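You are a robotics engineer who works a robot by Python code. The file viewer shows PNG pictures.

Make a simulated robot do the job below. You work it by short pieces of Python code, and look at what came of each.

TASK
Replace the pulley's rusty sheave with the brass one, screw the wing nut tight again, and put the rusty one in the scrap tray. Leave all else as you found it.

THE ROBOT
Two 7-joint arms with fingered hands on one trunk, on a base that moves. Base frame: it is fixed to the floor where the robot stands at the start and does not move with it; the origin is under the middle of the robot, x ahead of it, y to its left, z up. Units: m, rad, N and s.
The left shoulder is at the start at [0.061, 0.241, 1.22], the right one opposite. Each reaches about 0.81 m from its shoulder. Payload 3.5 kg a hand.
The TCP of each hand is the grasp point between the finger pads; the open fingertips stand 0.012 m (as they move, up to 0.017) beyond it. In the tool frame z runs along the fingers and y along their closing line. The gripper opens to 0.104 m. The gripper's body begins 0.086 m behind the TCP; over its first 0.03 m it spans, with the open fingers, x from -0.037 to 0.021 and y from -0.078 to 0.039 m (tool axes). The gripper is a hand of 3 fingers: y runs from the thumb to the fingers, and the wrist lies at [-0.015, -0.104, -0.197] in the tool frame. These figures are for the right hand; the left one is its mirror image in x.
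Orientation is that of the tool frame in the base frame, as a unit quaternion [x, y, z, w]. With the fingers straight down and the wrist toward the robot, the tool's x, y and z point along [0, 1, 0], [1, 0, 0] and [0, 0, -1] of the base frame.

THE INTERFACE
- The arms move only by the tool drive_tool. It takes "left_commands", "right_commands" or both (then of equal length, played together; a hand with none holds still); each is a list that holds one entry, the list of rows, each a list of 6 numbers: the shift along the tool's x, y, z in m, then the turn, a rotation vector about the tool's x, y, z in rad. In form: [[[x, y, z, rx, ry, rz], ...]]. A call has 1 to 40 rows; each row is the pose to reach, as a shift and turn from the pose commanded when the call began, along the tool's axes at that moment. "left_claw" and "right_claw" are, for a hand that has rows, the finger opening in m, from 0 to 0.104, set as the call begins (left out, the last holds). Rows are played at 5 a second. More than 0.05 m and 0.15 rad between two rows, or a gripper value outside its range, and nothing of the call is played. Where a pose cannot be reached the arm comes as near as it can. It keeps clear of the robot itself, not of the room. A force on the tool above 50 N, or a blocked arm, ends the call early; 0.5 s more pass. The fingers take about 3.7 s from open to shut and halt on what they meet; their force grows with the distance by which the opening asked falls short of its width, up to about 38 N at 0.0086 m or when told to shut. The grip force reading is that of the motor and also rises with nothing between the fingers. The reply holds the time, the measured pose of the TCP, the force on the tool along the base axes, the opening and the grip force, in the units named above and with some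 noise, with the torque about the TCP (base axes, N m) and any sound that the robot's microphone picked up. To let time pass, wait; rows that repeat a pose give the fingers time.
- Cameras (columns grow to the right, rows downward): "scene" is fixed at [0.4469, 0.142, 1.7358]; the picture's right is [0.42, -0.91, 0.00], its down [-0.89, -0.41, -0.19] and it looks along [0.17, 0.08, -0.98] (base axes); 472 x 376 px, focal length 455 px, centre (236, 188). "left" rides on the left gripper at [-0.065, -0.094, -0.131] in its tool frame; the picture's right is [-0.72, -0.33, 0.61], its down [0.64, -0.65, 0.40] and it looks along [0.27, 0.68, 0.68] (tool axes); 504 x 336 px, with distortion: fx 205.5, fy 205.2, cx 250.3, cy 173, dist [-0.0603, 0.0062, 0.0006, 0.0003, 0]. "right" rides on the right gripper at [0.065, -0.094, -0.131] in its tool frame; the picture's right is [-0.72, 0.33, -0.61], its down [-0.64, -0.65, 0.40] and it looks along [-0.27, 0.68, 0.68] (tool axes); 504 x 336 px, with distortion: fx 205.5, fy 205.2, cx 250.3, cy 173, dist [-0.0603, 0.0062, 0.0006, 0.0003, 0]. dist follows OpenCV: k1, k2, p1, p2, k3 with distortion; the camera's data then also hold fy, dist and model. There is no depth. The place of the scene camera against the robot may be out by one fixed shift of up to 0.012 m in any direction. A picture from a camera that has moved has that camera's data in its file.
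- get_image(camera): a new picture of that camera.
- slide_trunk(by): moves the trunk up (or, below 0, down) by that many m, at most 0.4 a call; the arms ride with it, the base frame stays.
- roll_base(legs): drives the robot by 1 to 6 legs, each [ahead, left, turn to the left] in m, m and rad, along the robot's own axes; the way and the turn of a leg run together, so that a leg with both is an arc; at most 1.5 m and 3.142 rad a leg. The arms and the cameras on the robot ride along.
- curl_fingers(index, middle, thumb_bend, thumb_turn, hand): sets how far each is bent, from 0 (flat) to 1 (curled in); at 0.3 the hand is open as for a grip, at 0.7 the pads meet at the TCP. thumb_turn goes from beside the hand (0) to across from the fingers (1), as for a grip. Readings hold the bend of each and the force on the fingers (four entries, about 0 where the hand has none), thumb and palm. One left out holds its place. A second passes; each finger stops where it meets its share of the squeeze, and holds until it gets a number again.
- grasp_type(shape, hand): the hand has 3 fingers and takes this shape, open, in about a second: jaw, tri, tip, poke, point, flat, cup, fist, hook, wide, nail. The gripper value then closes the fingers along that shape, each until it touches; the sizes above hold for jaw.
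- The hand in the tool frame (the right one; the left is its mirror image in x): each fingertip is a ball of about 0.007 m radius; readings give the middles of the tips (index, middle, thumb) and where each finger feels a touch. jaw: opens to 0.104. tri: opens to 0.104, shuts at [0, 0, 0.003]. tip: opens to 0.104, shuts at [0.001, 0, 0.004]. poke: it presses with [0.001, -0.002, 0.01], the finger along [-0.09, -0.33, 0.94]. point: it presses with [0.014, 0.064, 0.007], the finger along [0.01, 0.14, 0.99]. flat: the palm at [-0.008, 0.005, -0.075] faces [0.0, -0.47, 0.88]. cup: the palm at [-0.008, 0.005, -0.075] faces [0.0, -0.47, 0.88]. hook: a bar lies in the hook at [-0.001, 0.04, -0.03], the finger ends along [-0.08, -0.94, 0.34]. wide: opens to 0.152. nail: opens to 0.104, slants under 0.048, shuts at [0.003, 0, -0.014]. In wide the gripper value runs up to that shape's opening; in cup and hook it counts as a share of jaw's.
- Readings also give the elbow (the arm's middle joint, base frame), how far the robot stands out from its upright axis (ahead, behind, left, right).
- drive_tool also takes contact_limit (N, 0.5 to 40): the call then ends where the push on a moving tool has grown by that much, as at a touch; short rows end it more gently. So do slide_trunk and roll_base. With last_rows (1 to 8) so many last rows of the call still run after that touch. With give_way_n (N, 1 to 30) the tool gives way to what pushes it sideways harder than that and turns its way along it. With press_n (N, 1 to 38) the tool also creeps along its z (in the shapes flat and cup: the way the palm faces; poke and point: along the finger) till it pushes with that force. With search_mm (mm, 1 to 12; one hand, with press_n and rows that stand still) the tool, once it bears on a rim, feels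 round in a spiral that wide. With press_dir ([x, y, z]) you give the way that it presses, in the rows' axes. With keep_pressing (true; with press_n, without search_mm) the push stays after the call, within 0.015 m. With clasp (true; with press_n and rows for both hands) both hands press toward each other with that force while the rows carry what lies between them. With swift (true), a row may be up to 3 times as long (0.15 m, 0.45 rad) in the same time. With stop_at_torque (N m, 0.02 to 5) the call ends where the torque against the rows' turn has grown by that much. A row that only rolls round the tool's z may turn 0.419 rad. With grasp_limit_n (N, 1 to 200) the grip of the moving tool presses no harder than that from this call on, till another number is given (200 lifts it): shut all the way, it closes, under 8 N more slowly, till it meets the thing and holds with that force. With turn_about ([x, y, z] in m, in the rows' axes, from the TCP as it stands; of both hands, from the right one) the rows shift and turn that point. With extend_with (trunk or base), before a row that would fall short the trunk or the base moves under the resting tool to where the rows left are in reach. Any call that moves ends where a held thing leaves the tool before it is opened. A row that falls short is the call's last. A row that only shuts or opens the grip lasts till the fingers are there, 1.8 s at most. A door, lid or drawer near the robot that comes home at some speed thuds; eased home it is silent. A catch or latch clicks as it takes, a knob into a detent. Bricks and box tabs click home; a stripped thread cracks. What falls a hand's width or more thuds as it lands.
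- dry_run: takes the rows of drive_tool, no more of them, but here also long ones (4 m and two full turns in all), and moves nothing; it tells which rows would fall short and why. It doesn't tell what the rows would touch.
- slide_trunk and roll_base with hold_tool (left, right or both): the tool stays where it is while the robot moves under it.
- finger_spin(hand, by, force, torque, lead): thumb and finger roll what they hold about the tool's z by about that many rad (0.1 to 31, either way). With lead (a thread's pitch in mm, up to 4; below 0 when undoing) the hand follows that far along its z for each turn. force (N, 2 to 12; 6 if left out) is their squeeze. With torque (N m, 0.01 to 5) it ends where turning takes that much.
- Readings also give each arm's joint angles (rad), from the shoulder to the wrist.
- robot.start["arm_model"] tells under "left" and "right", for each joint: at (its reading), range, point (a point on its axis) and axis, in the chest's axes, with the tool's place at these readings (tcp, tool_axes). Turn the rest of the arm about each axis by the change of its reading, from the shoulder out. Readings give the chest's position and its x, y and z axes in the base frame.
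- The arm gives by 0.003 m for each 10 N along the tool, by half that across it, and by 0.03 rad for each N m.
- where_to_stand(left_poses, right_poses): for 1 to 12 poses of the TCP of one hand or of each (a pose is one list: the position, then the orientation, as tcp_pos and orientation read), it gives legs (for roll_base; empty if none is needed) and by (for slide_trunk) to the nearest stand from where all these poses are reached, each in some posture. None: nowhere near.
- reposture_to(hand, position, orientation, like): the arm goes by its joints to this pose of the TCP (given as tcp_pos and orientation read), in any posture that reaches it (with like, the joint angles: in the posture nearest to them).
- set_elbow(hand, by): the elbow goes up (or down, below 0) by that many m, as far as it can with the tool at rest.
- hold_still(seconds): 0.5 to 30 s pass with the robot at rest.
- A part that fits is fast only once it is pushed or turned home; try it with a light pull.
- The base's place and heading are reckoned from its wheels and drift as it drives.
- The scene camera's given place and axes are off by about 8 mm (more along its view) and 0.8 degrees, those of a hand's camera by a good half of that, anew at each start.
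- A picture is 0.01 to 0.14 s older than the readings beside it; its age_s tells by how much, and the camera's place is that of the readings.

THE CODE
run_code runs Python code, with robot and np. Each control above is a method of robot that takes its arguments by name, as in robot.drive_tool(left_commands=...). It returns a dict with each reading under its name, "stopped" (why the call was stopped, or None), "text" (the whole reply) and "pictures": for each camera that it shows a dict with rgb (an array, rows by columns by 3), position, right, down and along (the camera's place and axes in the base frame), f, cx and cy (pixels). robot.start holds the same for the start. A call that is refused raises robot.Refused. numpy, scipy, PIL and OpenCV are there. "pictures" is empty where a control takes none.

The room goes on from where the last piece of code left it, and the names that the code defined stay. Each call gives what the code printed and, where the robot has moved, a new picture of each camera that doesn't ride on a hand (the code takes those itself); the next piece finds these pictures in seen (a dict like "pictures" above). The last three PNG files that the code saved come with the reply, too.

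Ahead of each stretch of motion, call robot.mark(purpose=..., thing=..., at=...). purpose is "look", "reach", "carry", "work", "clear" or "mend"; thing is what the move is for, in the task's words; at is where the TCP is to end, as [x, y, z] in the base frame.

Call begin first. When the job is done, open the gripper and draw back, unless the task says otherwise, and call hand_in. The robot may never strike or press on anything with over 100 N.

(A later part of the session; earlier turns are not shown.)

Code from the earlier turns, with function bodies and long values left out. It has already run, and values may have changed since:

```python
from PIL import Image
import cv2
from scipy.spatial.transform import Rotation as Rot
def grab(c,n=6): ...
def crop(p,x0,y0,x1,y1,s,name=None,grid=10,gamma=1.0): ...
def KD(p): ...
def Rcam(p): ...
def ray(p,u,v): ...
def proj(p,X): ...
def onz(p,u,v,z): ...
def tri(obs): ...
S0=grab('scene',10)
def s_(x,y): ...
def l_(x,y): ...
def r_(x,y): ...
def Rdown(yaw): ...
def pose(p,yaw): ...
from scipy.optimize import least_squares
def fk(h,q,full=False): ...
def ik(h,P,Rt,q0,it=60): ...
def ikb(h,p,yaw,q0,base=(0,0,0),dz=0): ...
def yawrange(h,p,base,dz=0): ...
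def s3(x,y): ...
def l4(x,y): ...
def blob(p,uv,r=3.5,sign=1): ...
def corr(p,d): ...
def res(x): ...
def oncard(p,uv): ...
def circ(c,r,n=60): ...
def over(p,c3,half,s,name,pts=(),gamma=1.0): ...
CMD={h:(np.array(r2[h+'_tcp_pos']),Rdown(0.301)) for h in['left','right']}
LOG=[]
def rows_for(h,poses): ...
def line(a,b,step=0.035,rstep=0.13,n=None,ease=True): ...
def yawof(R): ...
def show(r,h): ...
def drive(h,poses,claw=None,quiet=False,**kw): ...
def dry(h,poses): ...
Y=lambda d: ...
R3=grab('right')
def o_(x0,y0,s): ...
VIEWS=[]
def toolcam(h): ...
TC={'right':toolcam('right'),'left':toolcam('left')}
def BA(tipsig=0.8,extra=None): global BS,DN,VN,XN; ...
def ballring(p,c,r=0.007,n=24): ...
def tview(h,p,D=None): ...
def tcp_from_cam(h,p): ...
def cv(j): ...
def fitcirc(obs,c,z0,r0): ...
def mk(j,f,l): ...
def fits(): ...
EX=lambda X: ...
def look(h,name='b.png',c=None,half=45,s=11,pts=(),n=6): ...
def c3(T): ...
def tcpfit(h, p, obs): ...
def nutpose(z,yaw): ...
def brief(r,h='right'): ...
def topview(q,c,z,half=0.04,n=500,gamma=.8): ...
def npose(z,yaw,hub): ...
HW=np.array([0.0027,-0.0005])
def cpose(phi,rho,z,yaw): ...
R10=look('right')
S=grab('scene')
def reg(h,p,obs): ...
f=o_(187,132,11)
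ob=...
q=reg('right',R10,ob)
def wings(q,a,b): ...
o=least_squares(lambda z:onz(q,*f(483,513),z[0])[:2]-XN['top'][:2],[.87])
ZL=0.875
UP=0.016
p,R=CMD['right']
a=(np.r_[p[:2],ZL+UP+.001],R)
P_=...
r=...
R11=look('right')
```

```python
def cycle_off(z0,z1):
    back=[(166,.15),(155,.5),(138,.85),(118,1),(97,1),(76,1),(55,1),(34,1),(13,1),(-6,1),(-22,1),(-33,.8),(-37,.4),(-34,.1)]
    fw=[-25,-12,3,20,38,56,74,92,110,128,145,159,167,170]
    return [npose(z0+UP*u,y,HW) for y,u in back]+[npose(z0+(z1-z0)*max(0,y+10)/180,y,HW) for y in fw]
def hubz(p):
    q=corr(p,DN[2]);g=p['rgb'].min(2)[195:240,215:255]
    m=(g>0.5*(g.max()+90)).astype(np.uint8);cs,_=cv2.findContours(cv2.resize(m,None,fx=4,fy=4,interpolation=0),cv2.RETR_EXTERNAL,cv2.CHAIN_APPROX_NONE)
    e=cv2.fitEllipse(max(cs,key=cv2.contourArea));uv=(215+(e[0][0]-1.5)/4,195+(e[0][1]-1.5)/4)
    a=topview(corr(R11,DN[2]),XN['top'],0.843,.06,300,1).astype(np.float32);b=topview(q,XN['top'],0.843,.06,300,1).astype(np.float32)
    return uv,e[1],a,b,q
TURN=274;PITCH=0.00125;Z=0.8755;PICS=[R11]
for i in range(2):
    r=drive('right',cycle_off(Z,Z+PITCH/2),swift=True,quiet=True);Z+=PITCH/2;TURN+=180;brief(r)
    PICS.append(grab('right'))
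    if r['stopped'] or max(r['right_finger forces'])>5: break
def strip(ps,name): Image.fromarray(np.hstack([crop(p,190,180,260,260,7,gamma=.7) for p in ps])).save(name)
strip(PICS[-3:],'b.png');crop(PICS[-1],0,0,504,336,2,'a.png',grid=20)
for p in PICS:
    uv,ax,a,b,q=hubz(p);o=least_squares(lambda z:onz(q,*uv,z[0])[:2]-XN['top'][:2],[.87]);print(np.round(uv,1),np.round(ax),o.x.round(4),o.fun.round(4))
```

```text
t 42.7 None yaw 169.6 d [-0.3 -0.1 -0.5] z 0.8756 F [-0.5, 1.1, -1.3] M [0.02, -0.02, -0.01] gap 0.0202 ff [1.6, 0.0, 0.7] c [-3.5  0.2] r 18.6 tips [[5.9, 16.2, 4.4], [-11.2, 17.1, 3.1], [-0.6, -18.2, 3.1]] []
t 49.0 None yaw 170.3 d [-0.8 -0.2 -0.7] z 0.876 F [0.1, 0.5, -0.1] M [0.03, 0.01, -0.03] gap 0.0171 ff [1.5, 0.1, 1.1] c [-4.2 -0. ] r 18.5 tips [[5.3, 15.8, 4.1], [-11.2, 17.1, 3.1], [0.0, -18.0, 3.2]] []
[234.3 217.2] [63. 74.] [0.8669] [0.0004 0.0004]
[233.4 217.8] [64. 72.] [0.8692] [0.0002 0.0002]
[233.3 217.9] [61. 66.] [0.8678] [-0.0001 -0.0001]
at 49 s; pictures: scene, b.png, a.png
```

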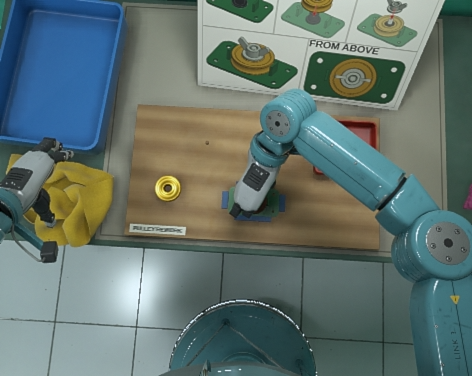

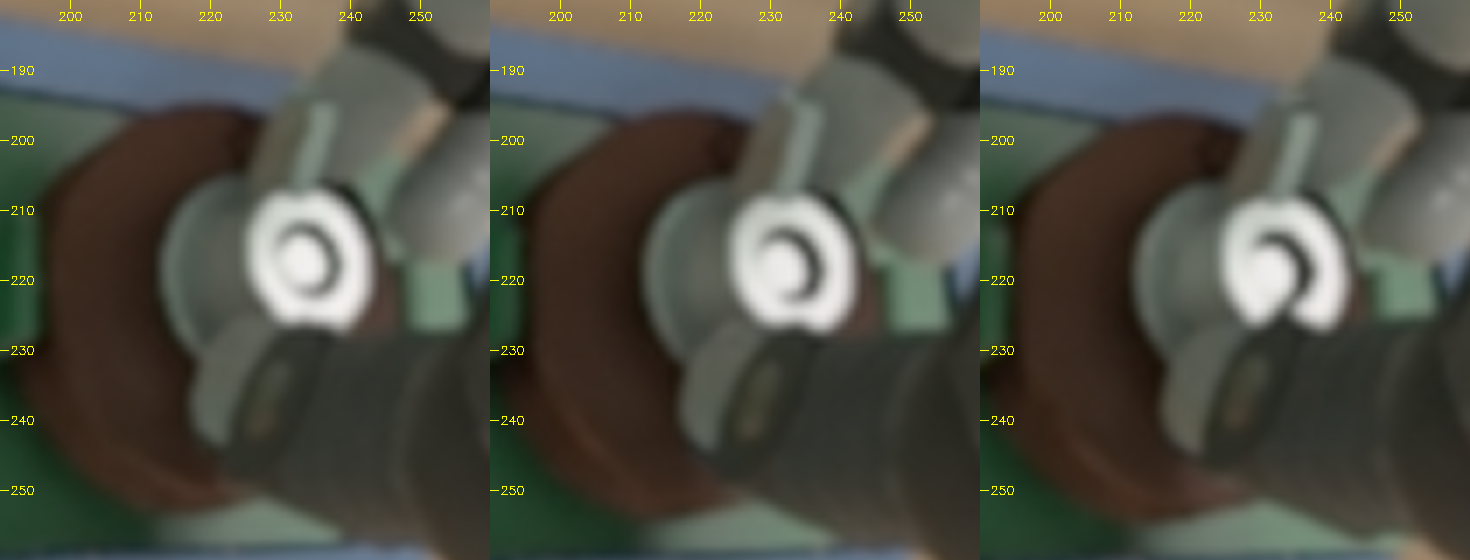

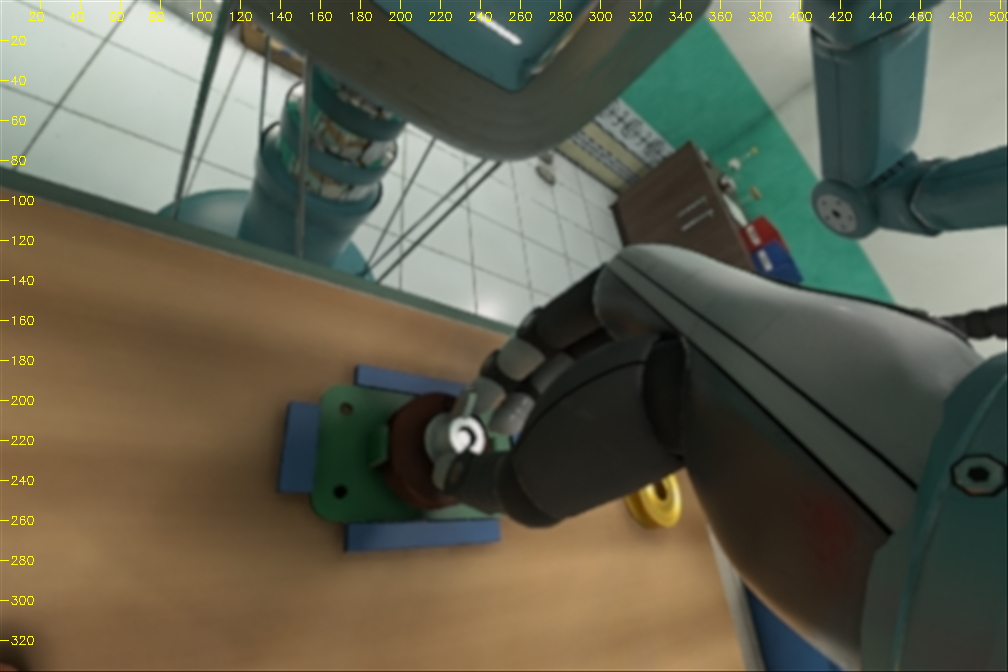

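```python
def shift(pa,pb,box):
    x0,y0,x1,y1=box;A=pa['rgb'].astype(np.float32);B=pb['rgb'].astype(np.float32)
    a=cv2.resize(A[y0:y1,x0:x1],None,fx=8,fy=8,interpolation=cv2.INTER_CUBIC);b=cv2.resize(B[y0-14:y1+14,x0-14:x1+14],None,fx=8,fy=8,interpolation=cv2.INTER_CUBIC)
    m=cv2.matchTemplate(b,a,cv2.TM_CCOEFF_NORMED);_,v,_,l=cv2.minMaxLoc(m);return np.array(l)/8-14
qq=corr(R11,DN[2]);dpx=(proj(qq,XN['top']+[0,0,-.007])-proj(qq,XN['top']+[0,0,-.008]))[0];print(dpx)
def rise(p):
    s=shift(R11,p,(180,192,210,245));n=shift(R11,p,(210,203,229,225));return round(float((n-s)@dpx/(dpx@dpx)),2),n
print([rise(p) for p in PICS])
for i in range(5):
    r=drive('right',cycle_off(Z,Z+PITCH/2),swift=True,quiet=True);Z+=PITCH/2;TURN+=180;brief(r)
    PICS.append(grab('right'));print(TURN,rise(PICS[-1]))
    ff=r['right_finger forces']
    if r['stopped'] or max(ff)>5 or ff[0]+ff[4]<0.7: break
strip(PICS[-3:],'b.png')
```

```text
[ 0.63824042 -0.29661635]
[(0.0, array([0., 0.])), (0.48, array([-1.  ,  0.75])), (1.44, array([-0.75,  1.  ]))]
t 55.3 None yaw 169.7 d [-1.7  0.2 -0.7] z 0.8767 F [-0.3, 1.3, 0.2] M [-0.02, 0.02, -0.04] gap 0.0195 ff [1.7, 0.0, 0.8] c [-2.3  0.5] r 17.6 tips [[5.7, 16.2, 3.9], [-11.3, 15.7, 3.5], [-0.7, -17.0, 3.7]] []
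814 (2.06, array([-0.625,  0.875]))
t 61.5 None yaw 169.9 d [-1.2 -1.1 -0.8] z 0.8772 F [1.0, 1.4, -1.1] M [0.02, 0.0, -0.04] gap 0.0195 ff [1.8, 0.0, 0.6] c [-4.4  0.9] r 18.3 tips [[5.7, 16.2, 3.9], [-11.3, 17.9, 4.1], [-0.7, -17.0, 3.7]] []
994 (2.62, array([-0.375,  0.75 ]))
t 68.0 None yaw 170.0 d [-1.1 -1.8 -2.9] z 0.8757 F [-0.3, 1.3, -0.8] M [0.01, 0.01, -0.02] gap 0.0184 ff [1.3, 0.1, 0.6] c [-2.6 -0.4] r 18.6 tips [[5.7, 16.2, 3.9], [-11.1, 16.1, 4.5], [-0.5, -18.9, 3.2]] []
1174 (2.7, array([-0.75 ,  0.875]))
t 74.2 None yaw 170.0 d [ 0.9 -0.1 -1.3] z 0.8779 F [0.3, -0.1, 0.9] M [-0.02, -0.03, -0.01] gap 0.0201 ff [0.0, 0.0, 0.0] c [-2.6 -0.4] r 18.6 tips [[5.7, 16.2, 3.9], [-11.1, 16.1, 4.5], [-0.5, -18.9, 3.2]] []
1354 (2.63, array([-0.375,  0.   ]))
at 74 s; pictures: scene, b.png
```

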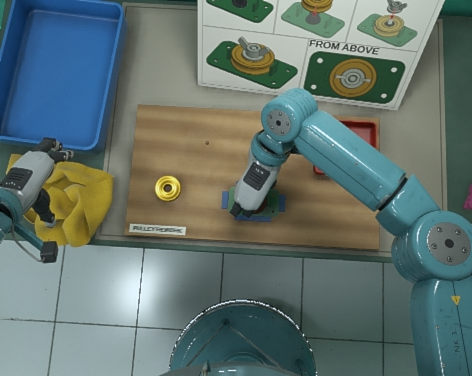

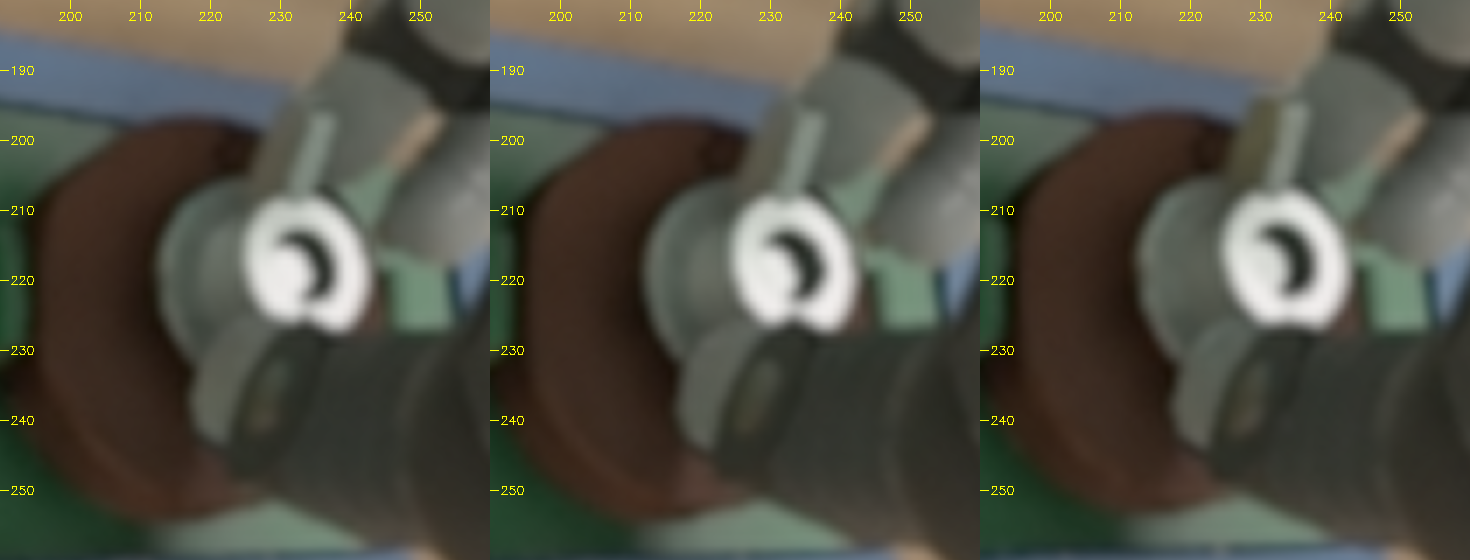

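```python
robot.mark(purpose='reach',thing='wing nut',at=[0.595,0.181,0.874])
HUB=np.array([-0.0014,0.0006,0]);ZG=0.8752
n=7;P_=[npose(Z+(ZG-Z)*u,170-50*u,HW+(HUB[:2]-HW)*u) for u in np.arange(1,n+1)/n]
r=drive('right',P_,quiet=True);brief(r)
Pa=grab('right')
r=drive('right',[P_[-1]]*2,claw=0.0,grasp_limit_n=9,quiet=True);brief(r);print(r.get('right_touch'))
Pb=grab('right');strip([Pa,Pb],'b.png')
```

```text
t 76.0 None yaw 119.7 d [-1.2 -2.2 -0.9] z 0.8743 F [0.6, -0.1, 0.5] M [0.01, -0.01, -0.01] gap 0.0201 ff [0.1, 0.0, 0.0] c [-2.6 -0.4] r 18.6 tips [[5.7, 16.2, 3.9], [-11.1, 16.1, 4.5], [-0.5, -18.9, 3.2]] []
t 77.5 None yaw 119.9 d [-1.4 -0.2  0.5] z 0.8757 F [-0.64, 0.8, 1.03] M [0.03, 0.02, 0.0] gap 0.0118 ff [3.3, 2.5, 4.4] c [-4.1  1.5] r 14.2 tips [[6.2, 11.2, 4.4], [-11.3, 13.7, 4.2], [0.4, -11.9, 3.6]] []
[[0.0033, 0.0066, 0.0052], [-0.0074, 0.0116, 0.0114], [-0.0012, -0.0069, 0.0024]]
at 78 s; pictures: scene, b.png
```

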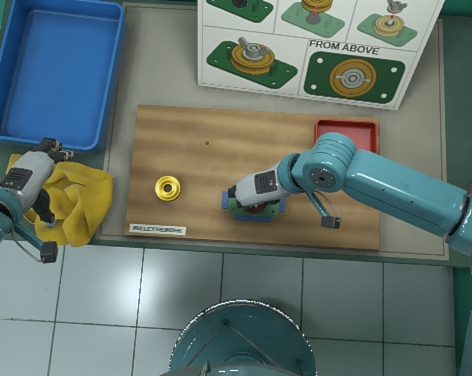

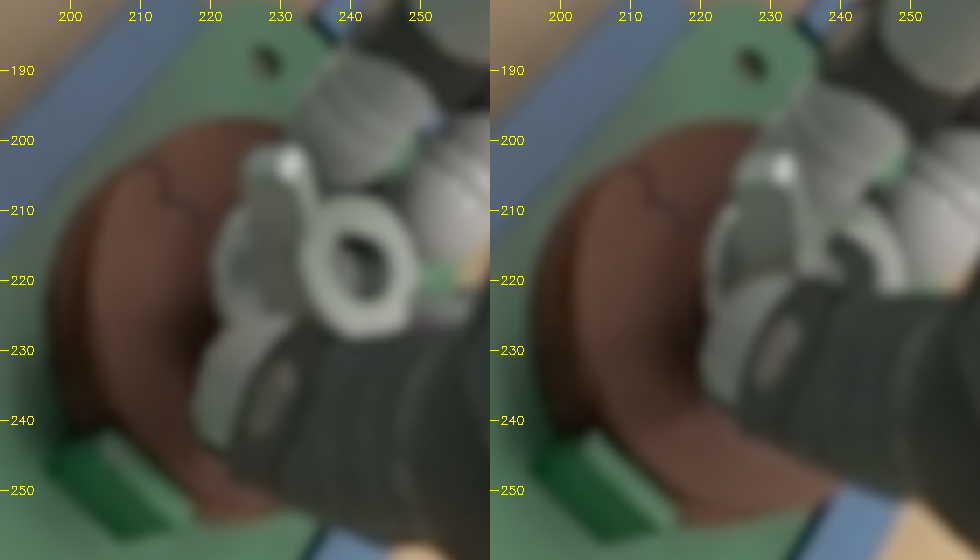

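```python
robot.mark(purpose='carry',thing='wing nut',at=[0.595,0.181,0.90])
r=drive('right',[nutpose(ZG+d,120) for d in[.001,.002,.003,.0045]],quiet=True,contact_limit=4);brief(r);print(r.get('right_touch'),r['right_grip_force'])
Pc=grab('right');strip([Pb,Pc],'b.png')
```

```text
t 78.7 None yaw 119.9 d [-1.3 -1.7 -1.5] z 0.8782 F [-0.8, 0.1, -0.4] M [-0.02, 0.02, -0.04] gap 0.011 ff [5.3, 2.6, 6.3] c [-4.3  1. ] r 13.9 tips [[6.4, 9.8, 3.8], [-11.3, 13.0, 3.9], [-0.5, -12.4, 1.8]] []
[[0.0041, 0.0073, 0.005], [-0.0085, 0.0084, 0.003], [-0.0013, -0.0061, 0.0033]] 9.1
at 79 s; pictures: scene, b.png
```

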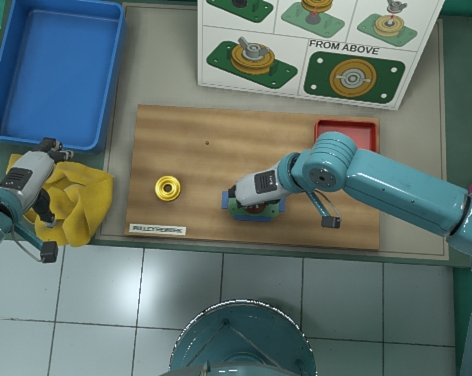

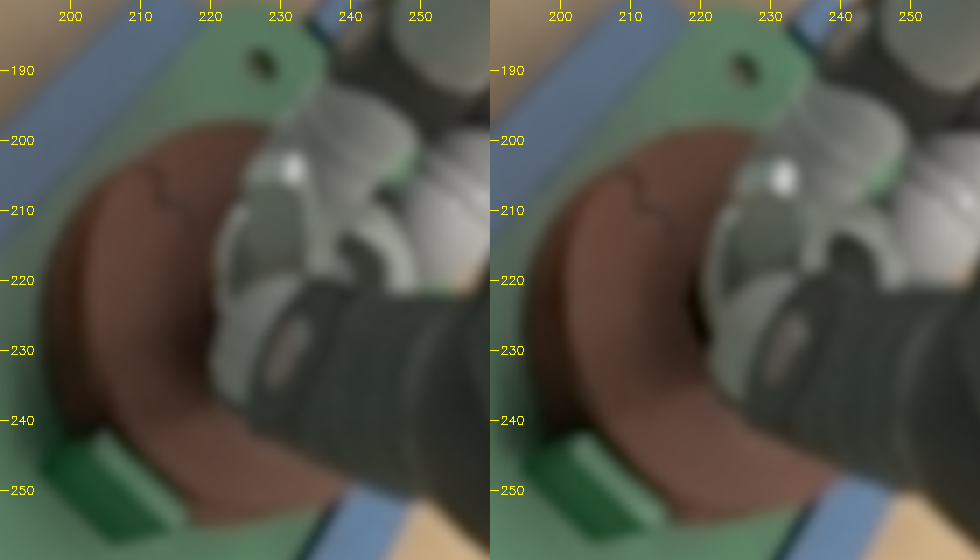

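```python
from scipy.interpolate import PchipInterpolator
def spline(h,keys,n=None):
    # keys: (row index, position, yaw)
    p0,R_=CMD[h];ts=[0]+[k[0] for k in keys];V_=[np.r_[p0,yawof(R_)]]+[np.r_[k[1],k[2]] for k in keys]
    ts=[-1]+ts+[ts[-1]+1];V_=[V_[0]]+V_+[V_[-1]]
    s=PchipInterpolator(ts,np.array(V_));return [(s(t)[:3],Y(s(t)[3])) for t in range(1,keys[-1][0]+1)]
def steps(h,P_):
    A=[CMD[h]]+P_;return round(max(np.linalg.norm(a[0]-b[0]) for a,b in zip(A,A[1:])),3),round(max((a[1].inv()*b[1]).magnitude() for a,b in zip(A,A[1:])),3)
def drive2(PL,PR,lclaw=None,rclaw=None,**kw):
    a=dict(left_commands=rows_for('left',PL),right_commands=rows_for('right',PR))
    if lclaw is not None:a['left_claw']=lclaw
    if rclaw is not None:a['right_claw']=rclaw
    r=robot.drive_tool(**a,**kw);CMD['left']=PL[-1];CMD['right']=PR[-1];LOG.append(r);show(r,'left');show(r,'right');return r
print('left mean',np.mean([l['left_tcp_pos'] for l in LOG],0),CMD['left'][0],np.mean([yawof(Rot.from_quat(l['left_orientation'])) for l in LOG]))
CMD['left']=(np.mean([l['left_tcp_pos'] for l in LOG],0),CMD['left'][1])
p=CMD['right'][0];PARK=np.array([0.64,-0.125,0.91])
PR=spline('right',[(4,p+[0,0,.018],120),(7,p+[0.004,-.025,.03],115),(18,PARK,68),(20,PARK,68)])
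pl=CMD['left'][0]
PL=spline('left',[(4,pl,yawof(CMD['left'][1])),(20,[0.595,0.183,0.905],0)])
print(steps('right',PR),steps('left',PL))
print(robot.dry_run(left_commands=rows_for('left',PL+[([.595,.183,.855],Y(0)),([.595,.183,.90],Y(0)),([.75,.065,.9],Y(-30)),([.75,.065,.85],Y(-30)),([.75,.065,.9],Y(-30)),([.548,.346,.9],Y(0)),([.548,.346,.846],Y(0))]),right_commands=rows_for('right',PR+[PR[-1]]*7))['text'])
q=dict(TC['right']);print(proj(q,Y(68).inv().apply(XN['top']-PARK)))
```

```text
left mean [0.45888276 0.4807     0.98906552] [0.4594 0.4806 0.9902] 17.15358868182068
(np.float64(0.036), 0.103) (np.float64(0.032), 0.028)
every row is in reach
left fingertips at the last pose, as now bent (base frame): [[0.607, 0.34, 0.843], [0.608, 0.357, 0.842], [0.49, 0.346, 0.844]]
right fingertips at the last pose, as now bent (base frame): [[0.638, -0.114, 0.905], [0.654, -0.118, 0.905], [0.635, -0.137, 0.907]]
[[218.95783616  40.58988025]]
at 79 s; pictures: scene
```

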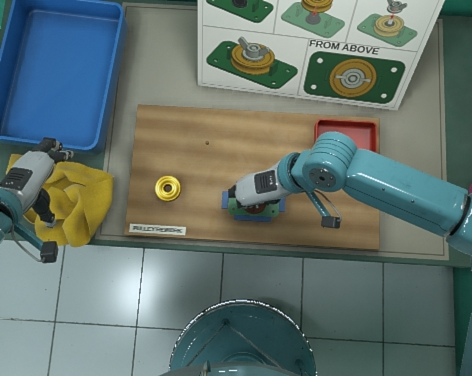

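```python
robot.mark(purpose='carry',thing='wing nut',at=[0.64,-0.125,0.91])
r=drive2(PL,PR,lclaw=0.068)
L3=grab('left');R12=grab('right');S1=grab('scene');rl3=r
over(corr(L3,DN[1]),XN['top'],70,7,'a.png',[np.array(list(XN.values()))],gamma=.8)
Image.fromarray(np.hstack([over(corr(R12,DN[2]),XN['top'],35,8,None,[np.array(list(XN.values()))],gamma=.8),crop(R12,200,185,270,255,8,gamma=.7)])).save('b.png')
crop(L3,0,0,504,336,2,'c.png',grid=20);
```

```text
l t 82.0 stop: stopped in row 14 (right hand): the held thing left the tool; the commanded pose is now the measured one | pos [0.5404, 0.3034, 0.9408] d [-54.6 120.4  35.8] yaw 7.1 tilt [-0.001  0.001] F [0.5, -0.6, 0.0] M [0.01, 0.03, 0.02] gap 0.0667 grip 0.0 ff [0.0, 0.0, 0.0, 0.0, 0.0, 0.0] tips [[-0.0061, 0.0414, 0.0039], [0.0105, 0.0417, 0.0042], [-0.0002, -0.0408, 0.003]] {"left joints allow a turn about the tool's z of": [4.014, -1.745], "right joints allow a turn about the tool's z of": [2.618, -3.142], 'stopped in row 14 (right hand)': 'the held thing left the tool; the commanded pose is now the measured one'}
r t 82.0 stop: stopped in row 14 (right hand): the held thing left the tool; the commanded pose is now the measured one | pos [0.6246, -0.0224, 0.9067] d [-15.4 102.6  -3.3] yaw 85.5 tilt [-0.004 -0.002] F [-0.5, 0.2, 0.3] M [0.0, -0.01, 0.02] gap 0.0004 grip 6.8 ff [0.0, 0.0, 0.1, 0.1, 0.0, 0.0] tips [[0.0058, 0.0055, 0.003], [-0.0116, 0.005, 0.0039], [-0.0007, -0.0051, 0.0032]] {"left joints allow a turn about the tool's z of": [4.014, -1.745], "right joints allow a turn about the tool's z of": [2.618, -3.142], 'stopped in row 14 (right hand)': 'the held thing left the tool; the commanded pose is now the measured one'}
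a.png origin 294 57 scale 7
None origin 216 67 scale 8
at 82 s; pictures: scene, a.png, b.png, c.png
```

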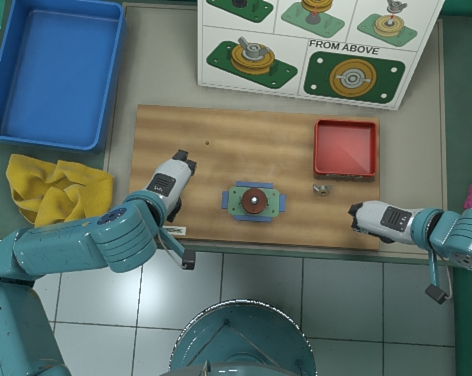

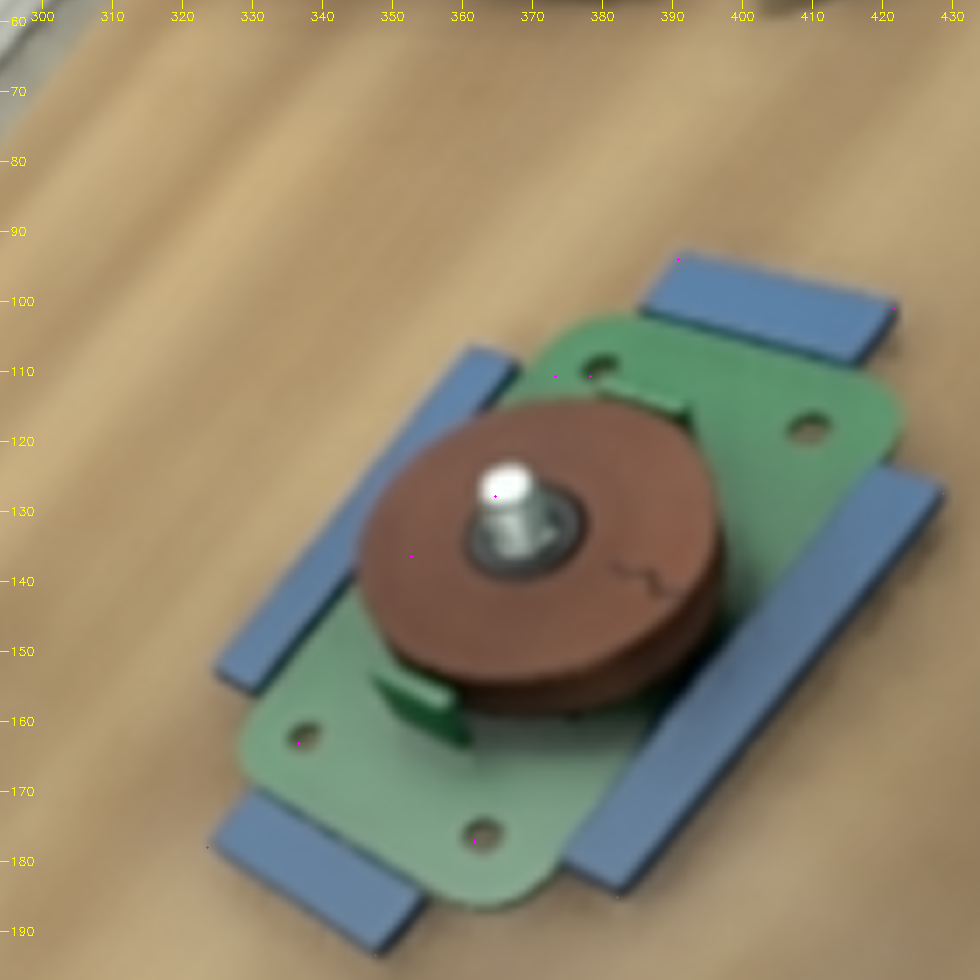

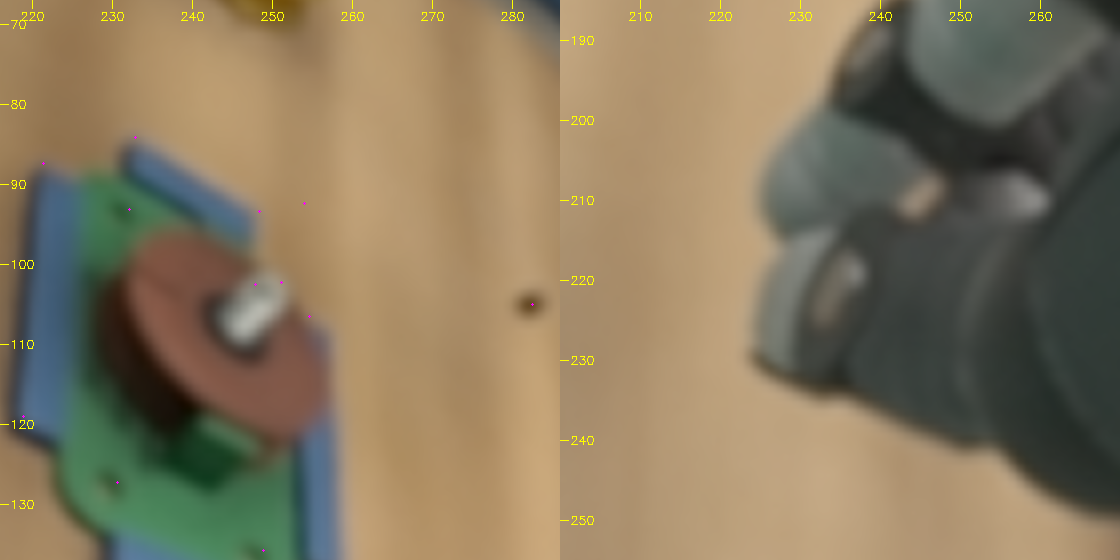

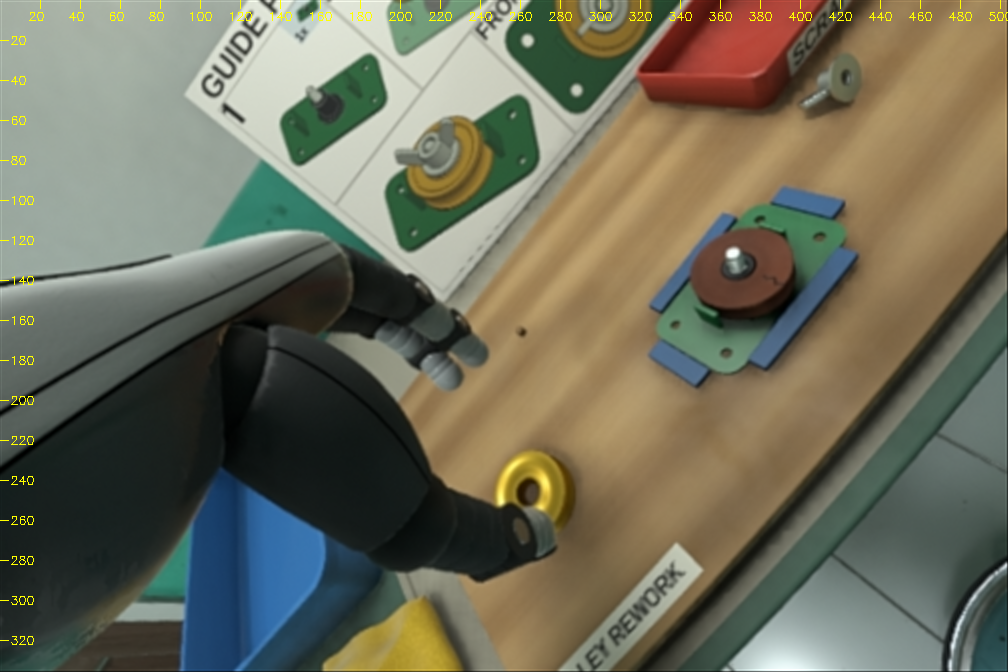

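```python
for h,p in[('left',L3),('right',R12)]:
    CMD[h]=((np.array(r[h+'_tcp_pos'])+tcp_from_cam(h,p))/2,Rot.from_quat(r[h+'_orientation']));print(CMD[h][0],tcp_from_cam(h,p))
L3=grab('left',12);R12=grab('right',12);S1=grab('scene',12)
def scene_c(p):
    q=corr(p,DN[0]+VN[0]);Rz=Rot.from_euler('z',-BS[2])
    q['position']=Rz.apply(q['position']-[.17+BS[0],BS[1],0])+[.17,0,0]
    for k in['right','down','along']:q[k]=Rz.apply(q[k])
    return q
Sq=scene_c(S1);NP=onz(Sq,321,189,0.845);print(NP)
Image.fromarray(np.hstack([over(Sq,NP,20,17,None,gamma=.8),over(corr(L3,DN[1]),NP,20,17,None,gamma=.8)])).save('a.png')
crop(R12,0,0,504,336,2,'c.png',grid=20);print(proj(corr(R12,DN[2]),NP))
```

```text
[0.53998095 0.30304583 0.94088115] [0.5395619  0.30269166 0.9409623 ]
[ 0.62473015 -0.02154563  0.90603676] [ 0.6248603  -0.02069126  0.90537352]
[0.67224799 0.07084318 0.845     ]
None origin 300 168 scale 17
None origin 394 23 scale 17
[[260.51914631 189.91356522]]
at 82 s; pictures: a.png, c.png
```

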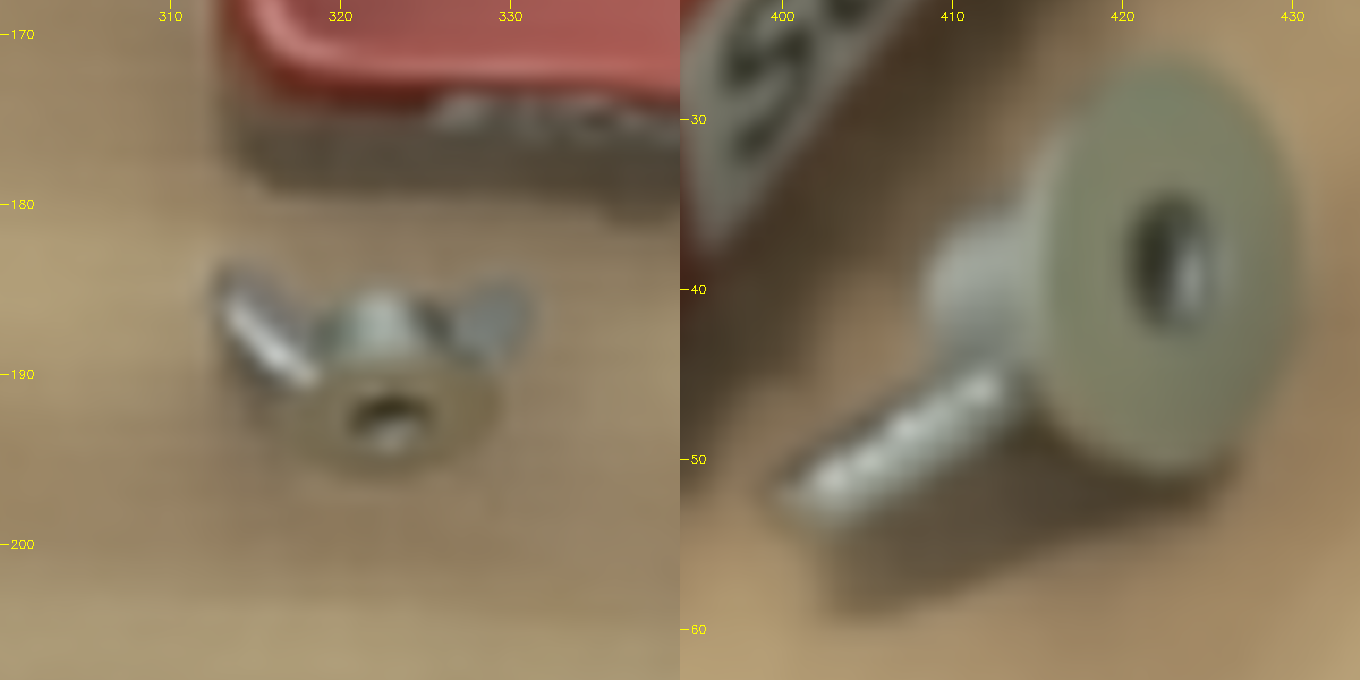

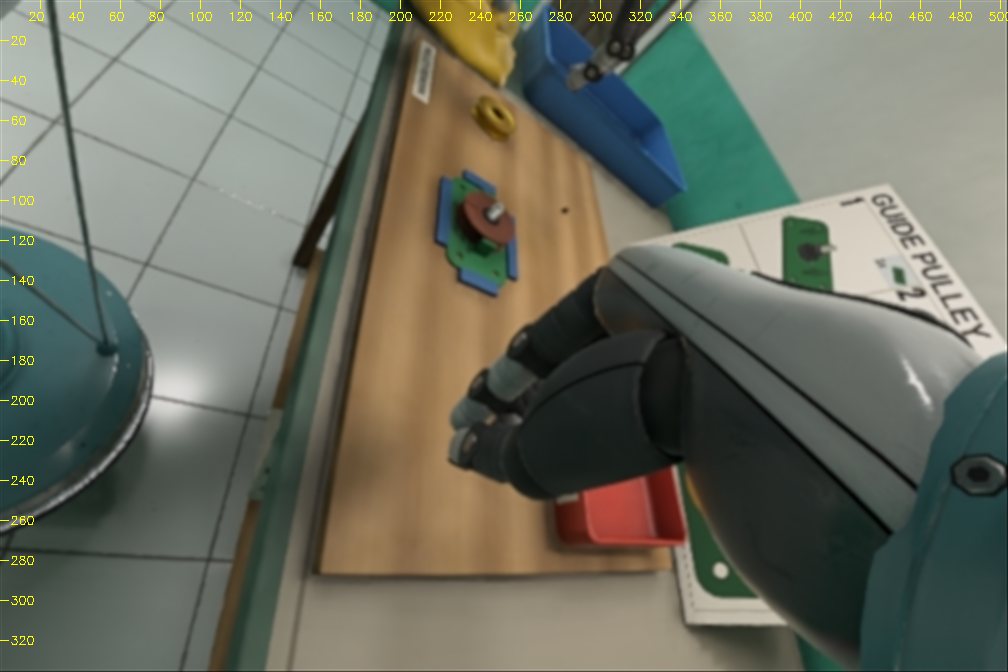

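```python
f=o_(294,57,7)
VIEWS.append(dict(p=L3,cam=1,old=False,obs={'top':f(506,485),'hFL':f(304,738),'hNL':f(483,837),'hNR':f(809,430),'bl_fl':f(209,841),'bl_nl':f(380,954),'bn_l':f(621,893),'bn_r':f(946,486),'br_n':f(899,302),'br_f':f(682,251),'knot':blob(L3,(260.5,165.5),4.5,-1),'c1':blob(L3,(263.5,20),5),'c4':blob(L3,(288,45),5)}))
VIEWS.append(dict(p=R10,cam=2,old=False,obs=dict(ob,top=o_(187,132,11)(483,513))))
f=o_(216,67,8)
VIEWS.append(dict(p=R12,cam=2,old=False,obs={'knot':f(530,305),'hNR':f(113,487),'bl_nl':f(131,140),'bn_l':f(42,166)}))
for v in VIEWS: v['obs'].pop('brass',None) if v['p'] is R3 else None
BA(extra=EX)
jL3=len(VIEWS)-3
def brassfit(q,c0,z):
    tv=topview(q,c0,z,0.04,400,1.0);return tv
ims=[]
for q in [cv(jL3),cv(6),cv(5),scene_c(S0)]:
    tv=brassfit(q,XN['brass'],0.8485).copy();cv2.circle(tv,(200,200),int(.0246*5000),(255,0,255),1);cv2.circle(tv,(200,200),int(.007*5000),(255,0,255),1);ims.append(tv)
Image.fromarray(np.vstack([np.hstack(ims[:2]),np.hstack(ims[2:])])).save('a.png')
```

```text
cost 42.49192296603116 [[-0.0054 -0.0115  0.01   -0.0004 -0.0028  0.    ]
 [ 0.0064  0.0005  0.0113 -0.0012  0.0073  0.0011]
 [ 0.0058 -0.0009  0.0053  0.003   0.0016  0.0004]] [0.0027 0.0007 0.0011]
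top [0.5959 0.1823 0.8683] [0.0006 0.0005 0.0006]
wL [0.5903 0.1975 0.8755] [0.0006 0.0005 0.0007]
wR [0.6019 0.1673 0.8757] [0.0006 0.0005 0.0008]
brass [0.5481 0.3458 0.8491] [0.0011 0.0007 0.0016]
hFL [0.5976 0.2248 0.8382] [0.0007 0.0005 0.0008]
hNL [0.5659 0.2124 0.838 ] [0.0006 0.0006 0.0008]
hNR [0.5943 0.1396 0.838 ] [0.0006 0.0005 0.0007]
hFR [0.6263 0.1523 0.8376] [0.0007 0.0006 0.0012]
B_fl [0.6833 0.4838 0.8328] [0.0013 0.0011 0.0012]
at 82 s; pictures: a.png
```

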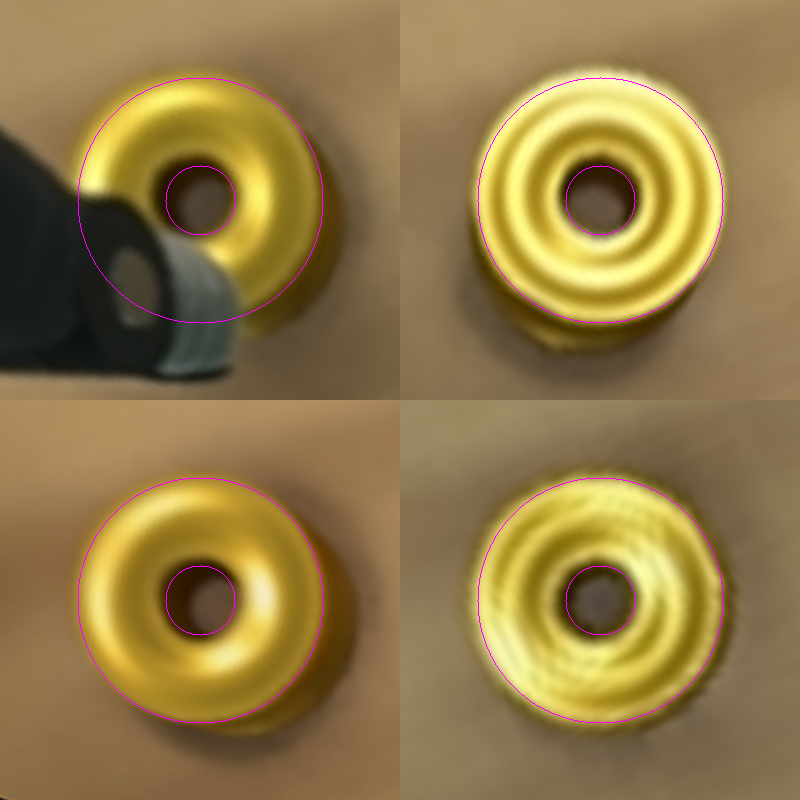

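```python
BR=np.array([0.5488,0.3468]);ST=XN['top'][:2].copy()
def hp(c,z,yaw,off): R=Y(yaw);return (np.r_[c[:2],z]-R.apply([off[0],off[1],0]),R)
SR=np.array([-0.0015,-0.0005]);SL=np.array([0.0015,-0.0005])
robot.mark(purpose='reach',thing='rusty sheave',at=[0.596,0.182,0.855])
PR=spline('right',[(9,np.r_[ST+[0.003,-0.025],0.90],55),(13,hp(ST,0.874,50,SR)[0],50)])
PL=spline('left',[(13,hp(BR,0.868,7,SL)[0],7)])
print(steps('right',PR))
r=drive2(PL,PR,rclaw=0.067)
L4=grab('left');R13=grab('right');rl4=r
def ring(q,c,z,rs=(.025,.0075),half=0.04,n=480):
    tv=topview(q,c,z,half,n,.85).copy()
    for r_ in rs: cv2.circle(tv,(n//2,n//2),int(round(r_*n/2/half)),(255,0,255),1)
    return tv
def toolq(h,p):
    # camera placed as if the tool stood exactly at its commanded pose
    q=tview(h,p);P0,R=CMD[h];q['position']=P0+R.apply(q['position'])
    for k in['right','down','along']:q[k]=R.apply(q[k])
    return q
Image.fromarray(np.hstack([ring(toolq('left',L4),BR,.8487),ring(toolq('right',R13),ST,.8565)])).save('a.png')
print(tcp_from_cam('left',L4)-CMD['left'][0],tcp_from_cam('right',R13)-CMD['right'][0])
```

```text
(np.float64(0.028), 0.081)
l t 85.0 stop: None | pos [0.5491, 0.344, 0.868] d [-0.4 -1.4  0. ] yaw 7.1 tilt [-0.003 -0.   ] F [0.2, 0.5, -0.5] M [0.01, 0.04, 0.01] gap 0.0667 grip 0.1 ff [0.0, 0.1, 0.0, 0.1, 0.0, 0.1] tips [[-0.0061, 0.0414, 0.0039], [0.0105, 0.0417, 0.0042], [-0.0002, -0.0408, 0.003]] {"left joints allow a turn about the tool's z of": [3.84, -0.698], "right joints allow a turn about the tool's z of": [2.269, -2.967]}
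r t 85.0 stop: None | pos [0.5969, 0.1836, 0.875] d [ 1.8 -0.   1. ] yaw 49.9 tilt [-0.001 -0.002] F [0.4, -0.5, -0.5] M [-0.01, 0.01, 0.01] gap 0.0678 grip 0.1 ff [0.0, 0.0, 0.1, 0.0, 0.0, 0.0] tips [[0.006, 0.0401, 0.0037], [-0.0111, 0.0398, 0.0037], [0.0, -0.0406, 0.0035]] {"left joints allow a turn about the tool's z of": [3.84, -0.698], "right joints allow a turn about the tool's z of": [2.269, -2.967]}
[-0.00103498 -0.00082742 -0.00072303] [0.00183715 0.00138246 0.00127722]
at 85 s; pictures: scene, a.png
```

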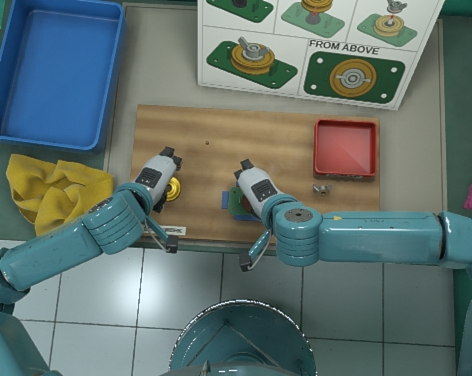

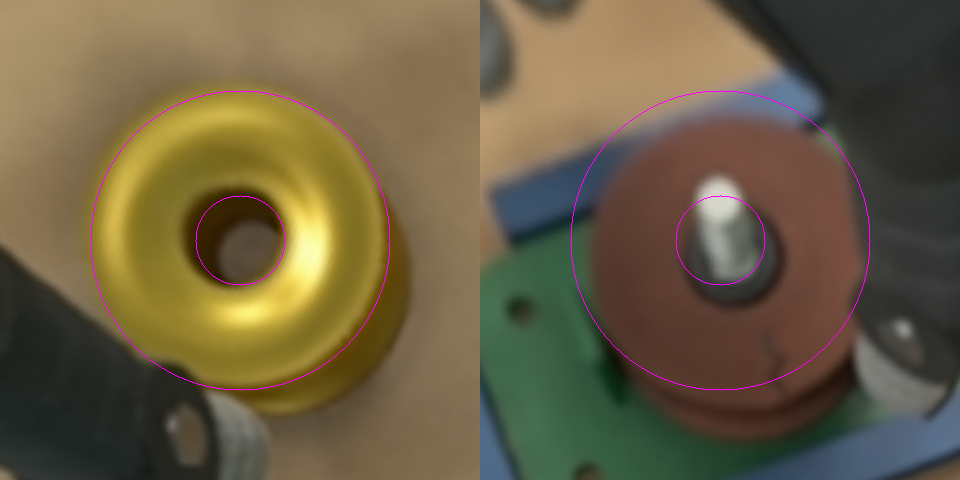

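```python
CMD['right']=(CMD['right'][0]+[.0020,.0014,.0011],CMD['right'][1]);CMD['left']=(CMD['left'][0]+[-.0008,-.0011,-.0003],CMD['left'][1])
PR=line(CMD['right'],hp(ST,0.8545,50,SR),n=5);PL=line(CMD['left'],hp(BR,0.8468,7,SL),n=5)
r=drive2(PL,PR,lclaw=0.061,rclaw=0.060,contact_limit=4)
if not r['stopped']:
    r=drive2([PL[-1]]*3,[PR[-1]]*3,lclaw=0.0,rclaw=0.0,grasp_limit_n=14);brief(r,'left');brief(r)
L5=grab('left');R14=grab('right')
Image.fromarray(np.hstack([crop(L5,200,165,300,275,7,gamma=.8),crop(R14,190,165,290,275,7,gamma=.8)])).save('b.png')
Image.fromarray(np.hstack([ring(toolq('left',L5),BR,.8487),ring(toolq('right',R14),ST,.8565)])).save('a.png')
```

```text
l t 86.5 stop: None | pos [0.5503, 0.3453, 0.8472] d [ 0.8 -0.1  0.4] yaw 7.1 tilt [-0.001  0.001] F [0.8, 0.4, 0.2] M [-0.03, -0.02, 0.0] gap 0.0606 grip 0.0 ff [0.1, 0.2, 0.0, 0.0, 0.0, 0.1] tips [[-0.0059, 0.037, 0.0036], [0.0108, 0.0368, 0.0032], [0.0002, -0.0382, 0.0025]] {"left joints allow a turn about the tool's z of": [3.84, -0.698], "right joints allow a turn about the tool's z of": [2.269, -2.793]}
r t 86.5 stop: None | pos [0.5944, 0.1837, 0.853] d [-0.7  0.1 -1.5] yaw 49.9 tilt [0. 0.] F [-0.3, 0.2, 0.6] M [0.01, -0.02, 0.0] gap 0.0587 grip 0.1 ff [0.0, 0.0, 0.0, 0.0, 0.1, 0.1] tips [[0.0058, 0.0372, 0.0037], [-0.0114, 0.0372, 0.0047], [-0.001, -0.0397, 0.0027]] {"left joints allow a turn about the tool's z of": [3.84, -0.698], "right joints allow a turn about the tool's z of": [2.269, -2.793]}
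l t 88.5 stop: None | pos [0.5502, 0.345, 0.8471] d [ 0.7 -0.4  0.3] yaw 7.1 tilt [-0.001 -0.001] F [0.9, -0.5, 0.2] M [0.01, -0.01, 0.01] gap 0.0413 grip 13.7 ff [9.6, 4.2, 0.1, 0.0, 12.6, 0.0] tips [[-0.0056, 0.0259, 0.0036], [0.0103, 0.0253, 0.0027], [0.0002, -0.0323, 0.0031]] {'left_mean force': [0.32, 0.29, 0.26], 'left_touch': [[-0.0064, 0.0222, 0.0037], [0.0092, 0.0193, 0.0041], [0.0001, -0.0272, 0.0023]], 'right_mean force': [-0.1, 0.3, 0.07], 'right_touch': [[0.0053, 0.0222, 0.0041], [-0.0099, 0.0223, 0.0031], [-0.001, -0.0244, 0.0032]], "left joints allow a turn about the tool's z of": [3.84, -0.698], "right joints allow a turn about the tool's z of": [2.269, -2.793]}
r t 88.5 stop: None | pos [0.5942, 0.1838, 0.853] d [-0.9  0.2 -1.5] yaw 50.0 tilt [ 0.001 -0.003] F [0.2, 0.5, 0.5] M [0.02, 0.03, -0.04] gap 0.0408 grip 14.6 ff [7.8, 5.0, 0.0, 0.0, 12.6, 0.0] tips [[0.0056, 0.0263, 0.0037], [-0.011, 0.028, 0.0043], [0.0002, -0.0295, 0.0036]] {'left_mean force': [0.32, 0.29, 0.26], 'left_touch': [[-0.0064, 0.0222, 0.0037], [0.0092, 0.0193, 0.0041], [0.0001, -0.0272, 0.0023]], 'right_mean force': [-0.1, 0.3, 0.07], 'right_touch': [[0.0053, 0.0222, 0.0041], [-0.0099, 0.0223, 0.0031], [-0.001, -0.0244, 0.0032]], "left joints allow a turn about the tool's z of": [3.84, -0.698], "right joints allow a turn about the tool's z of": [2.269, -2.793]}
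t 88.5 None yaw 7.1 d [ 0.7 -0.4  0.3] z 0.8471 F [0.32, 0.29, 0.26] M [0.01, -0.01, 0.01] gap 0.0413 ff [9.6, 4.2, 12.6] c [ 1.3 -2.8] r 29.5 tips [[-5.6, 25.9, 3.6], [10.3, 25.3, 2.7], [0.2, -32.3, 3.1]] []
t 88.5 None yaw 50.0 d [-0.9  0.2 -1.5] z 0.853 F [-0.1, 0.3, 0.07] M [0.02, 0.03, -0.04] gap 0.0408 ff [7.8, 5.0, 12.6] c [-5.6 -0.8] r 29.3 tips [[5.6, 26.3, 3.7], [-11.0, 28.0, 4.3], [0.2, -29.5, 3.6]] []
at 88 s; pictures: scene, b.png, a.png
```

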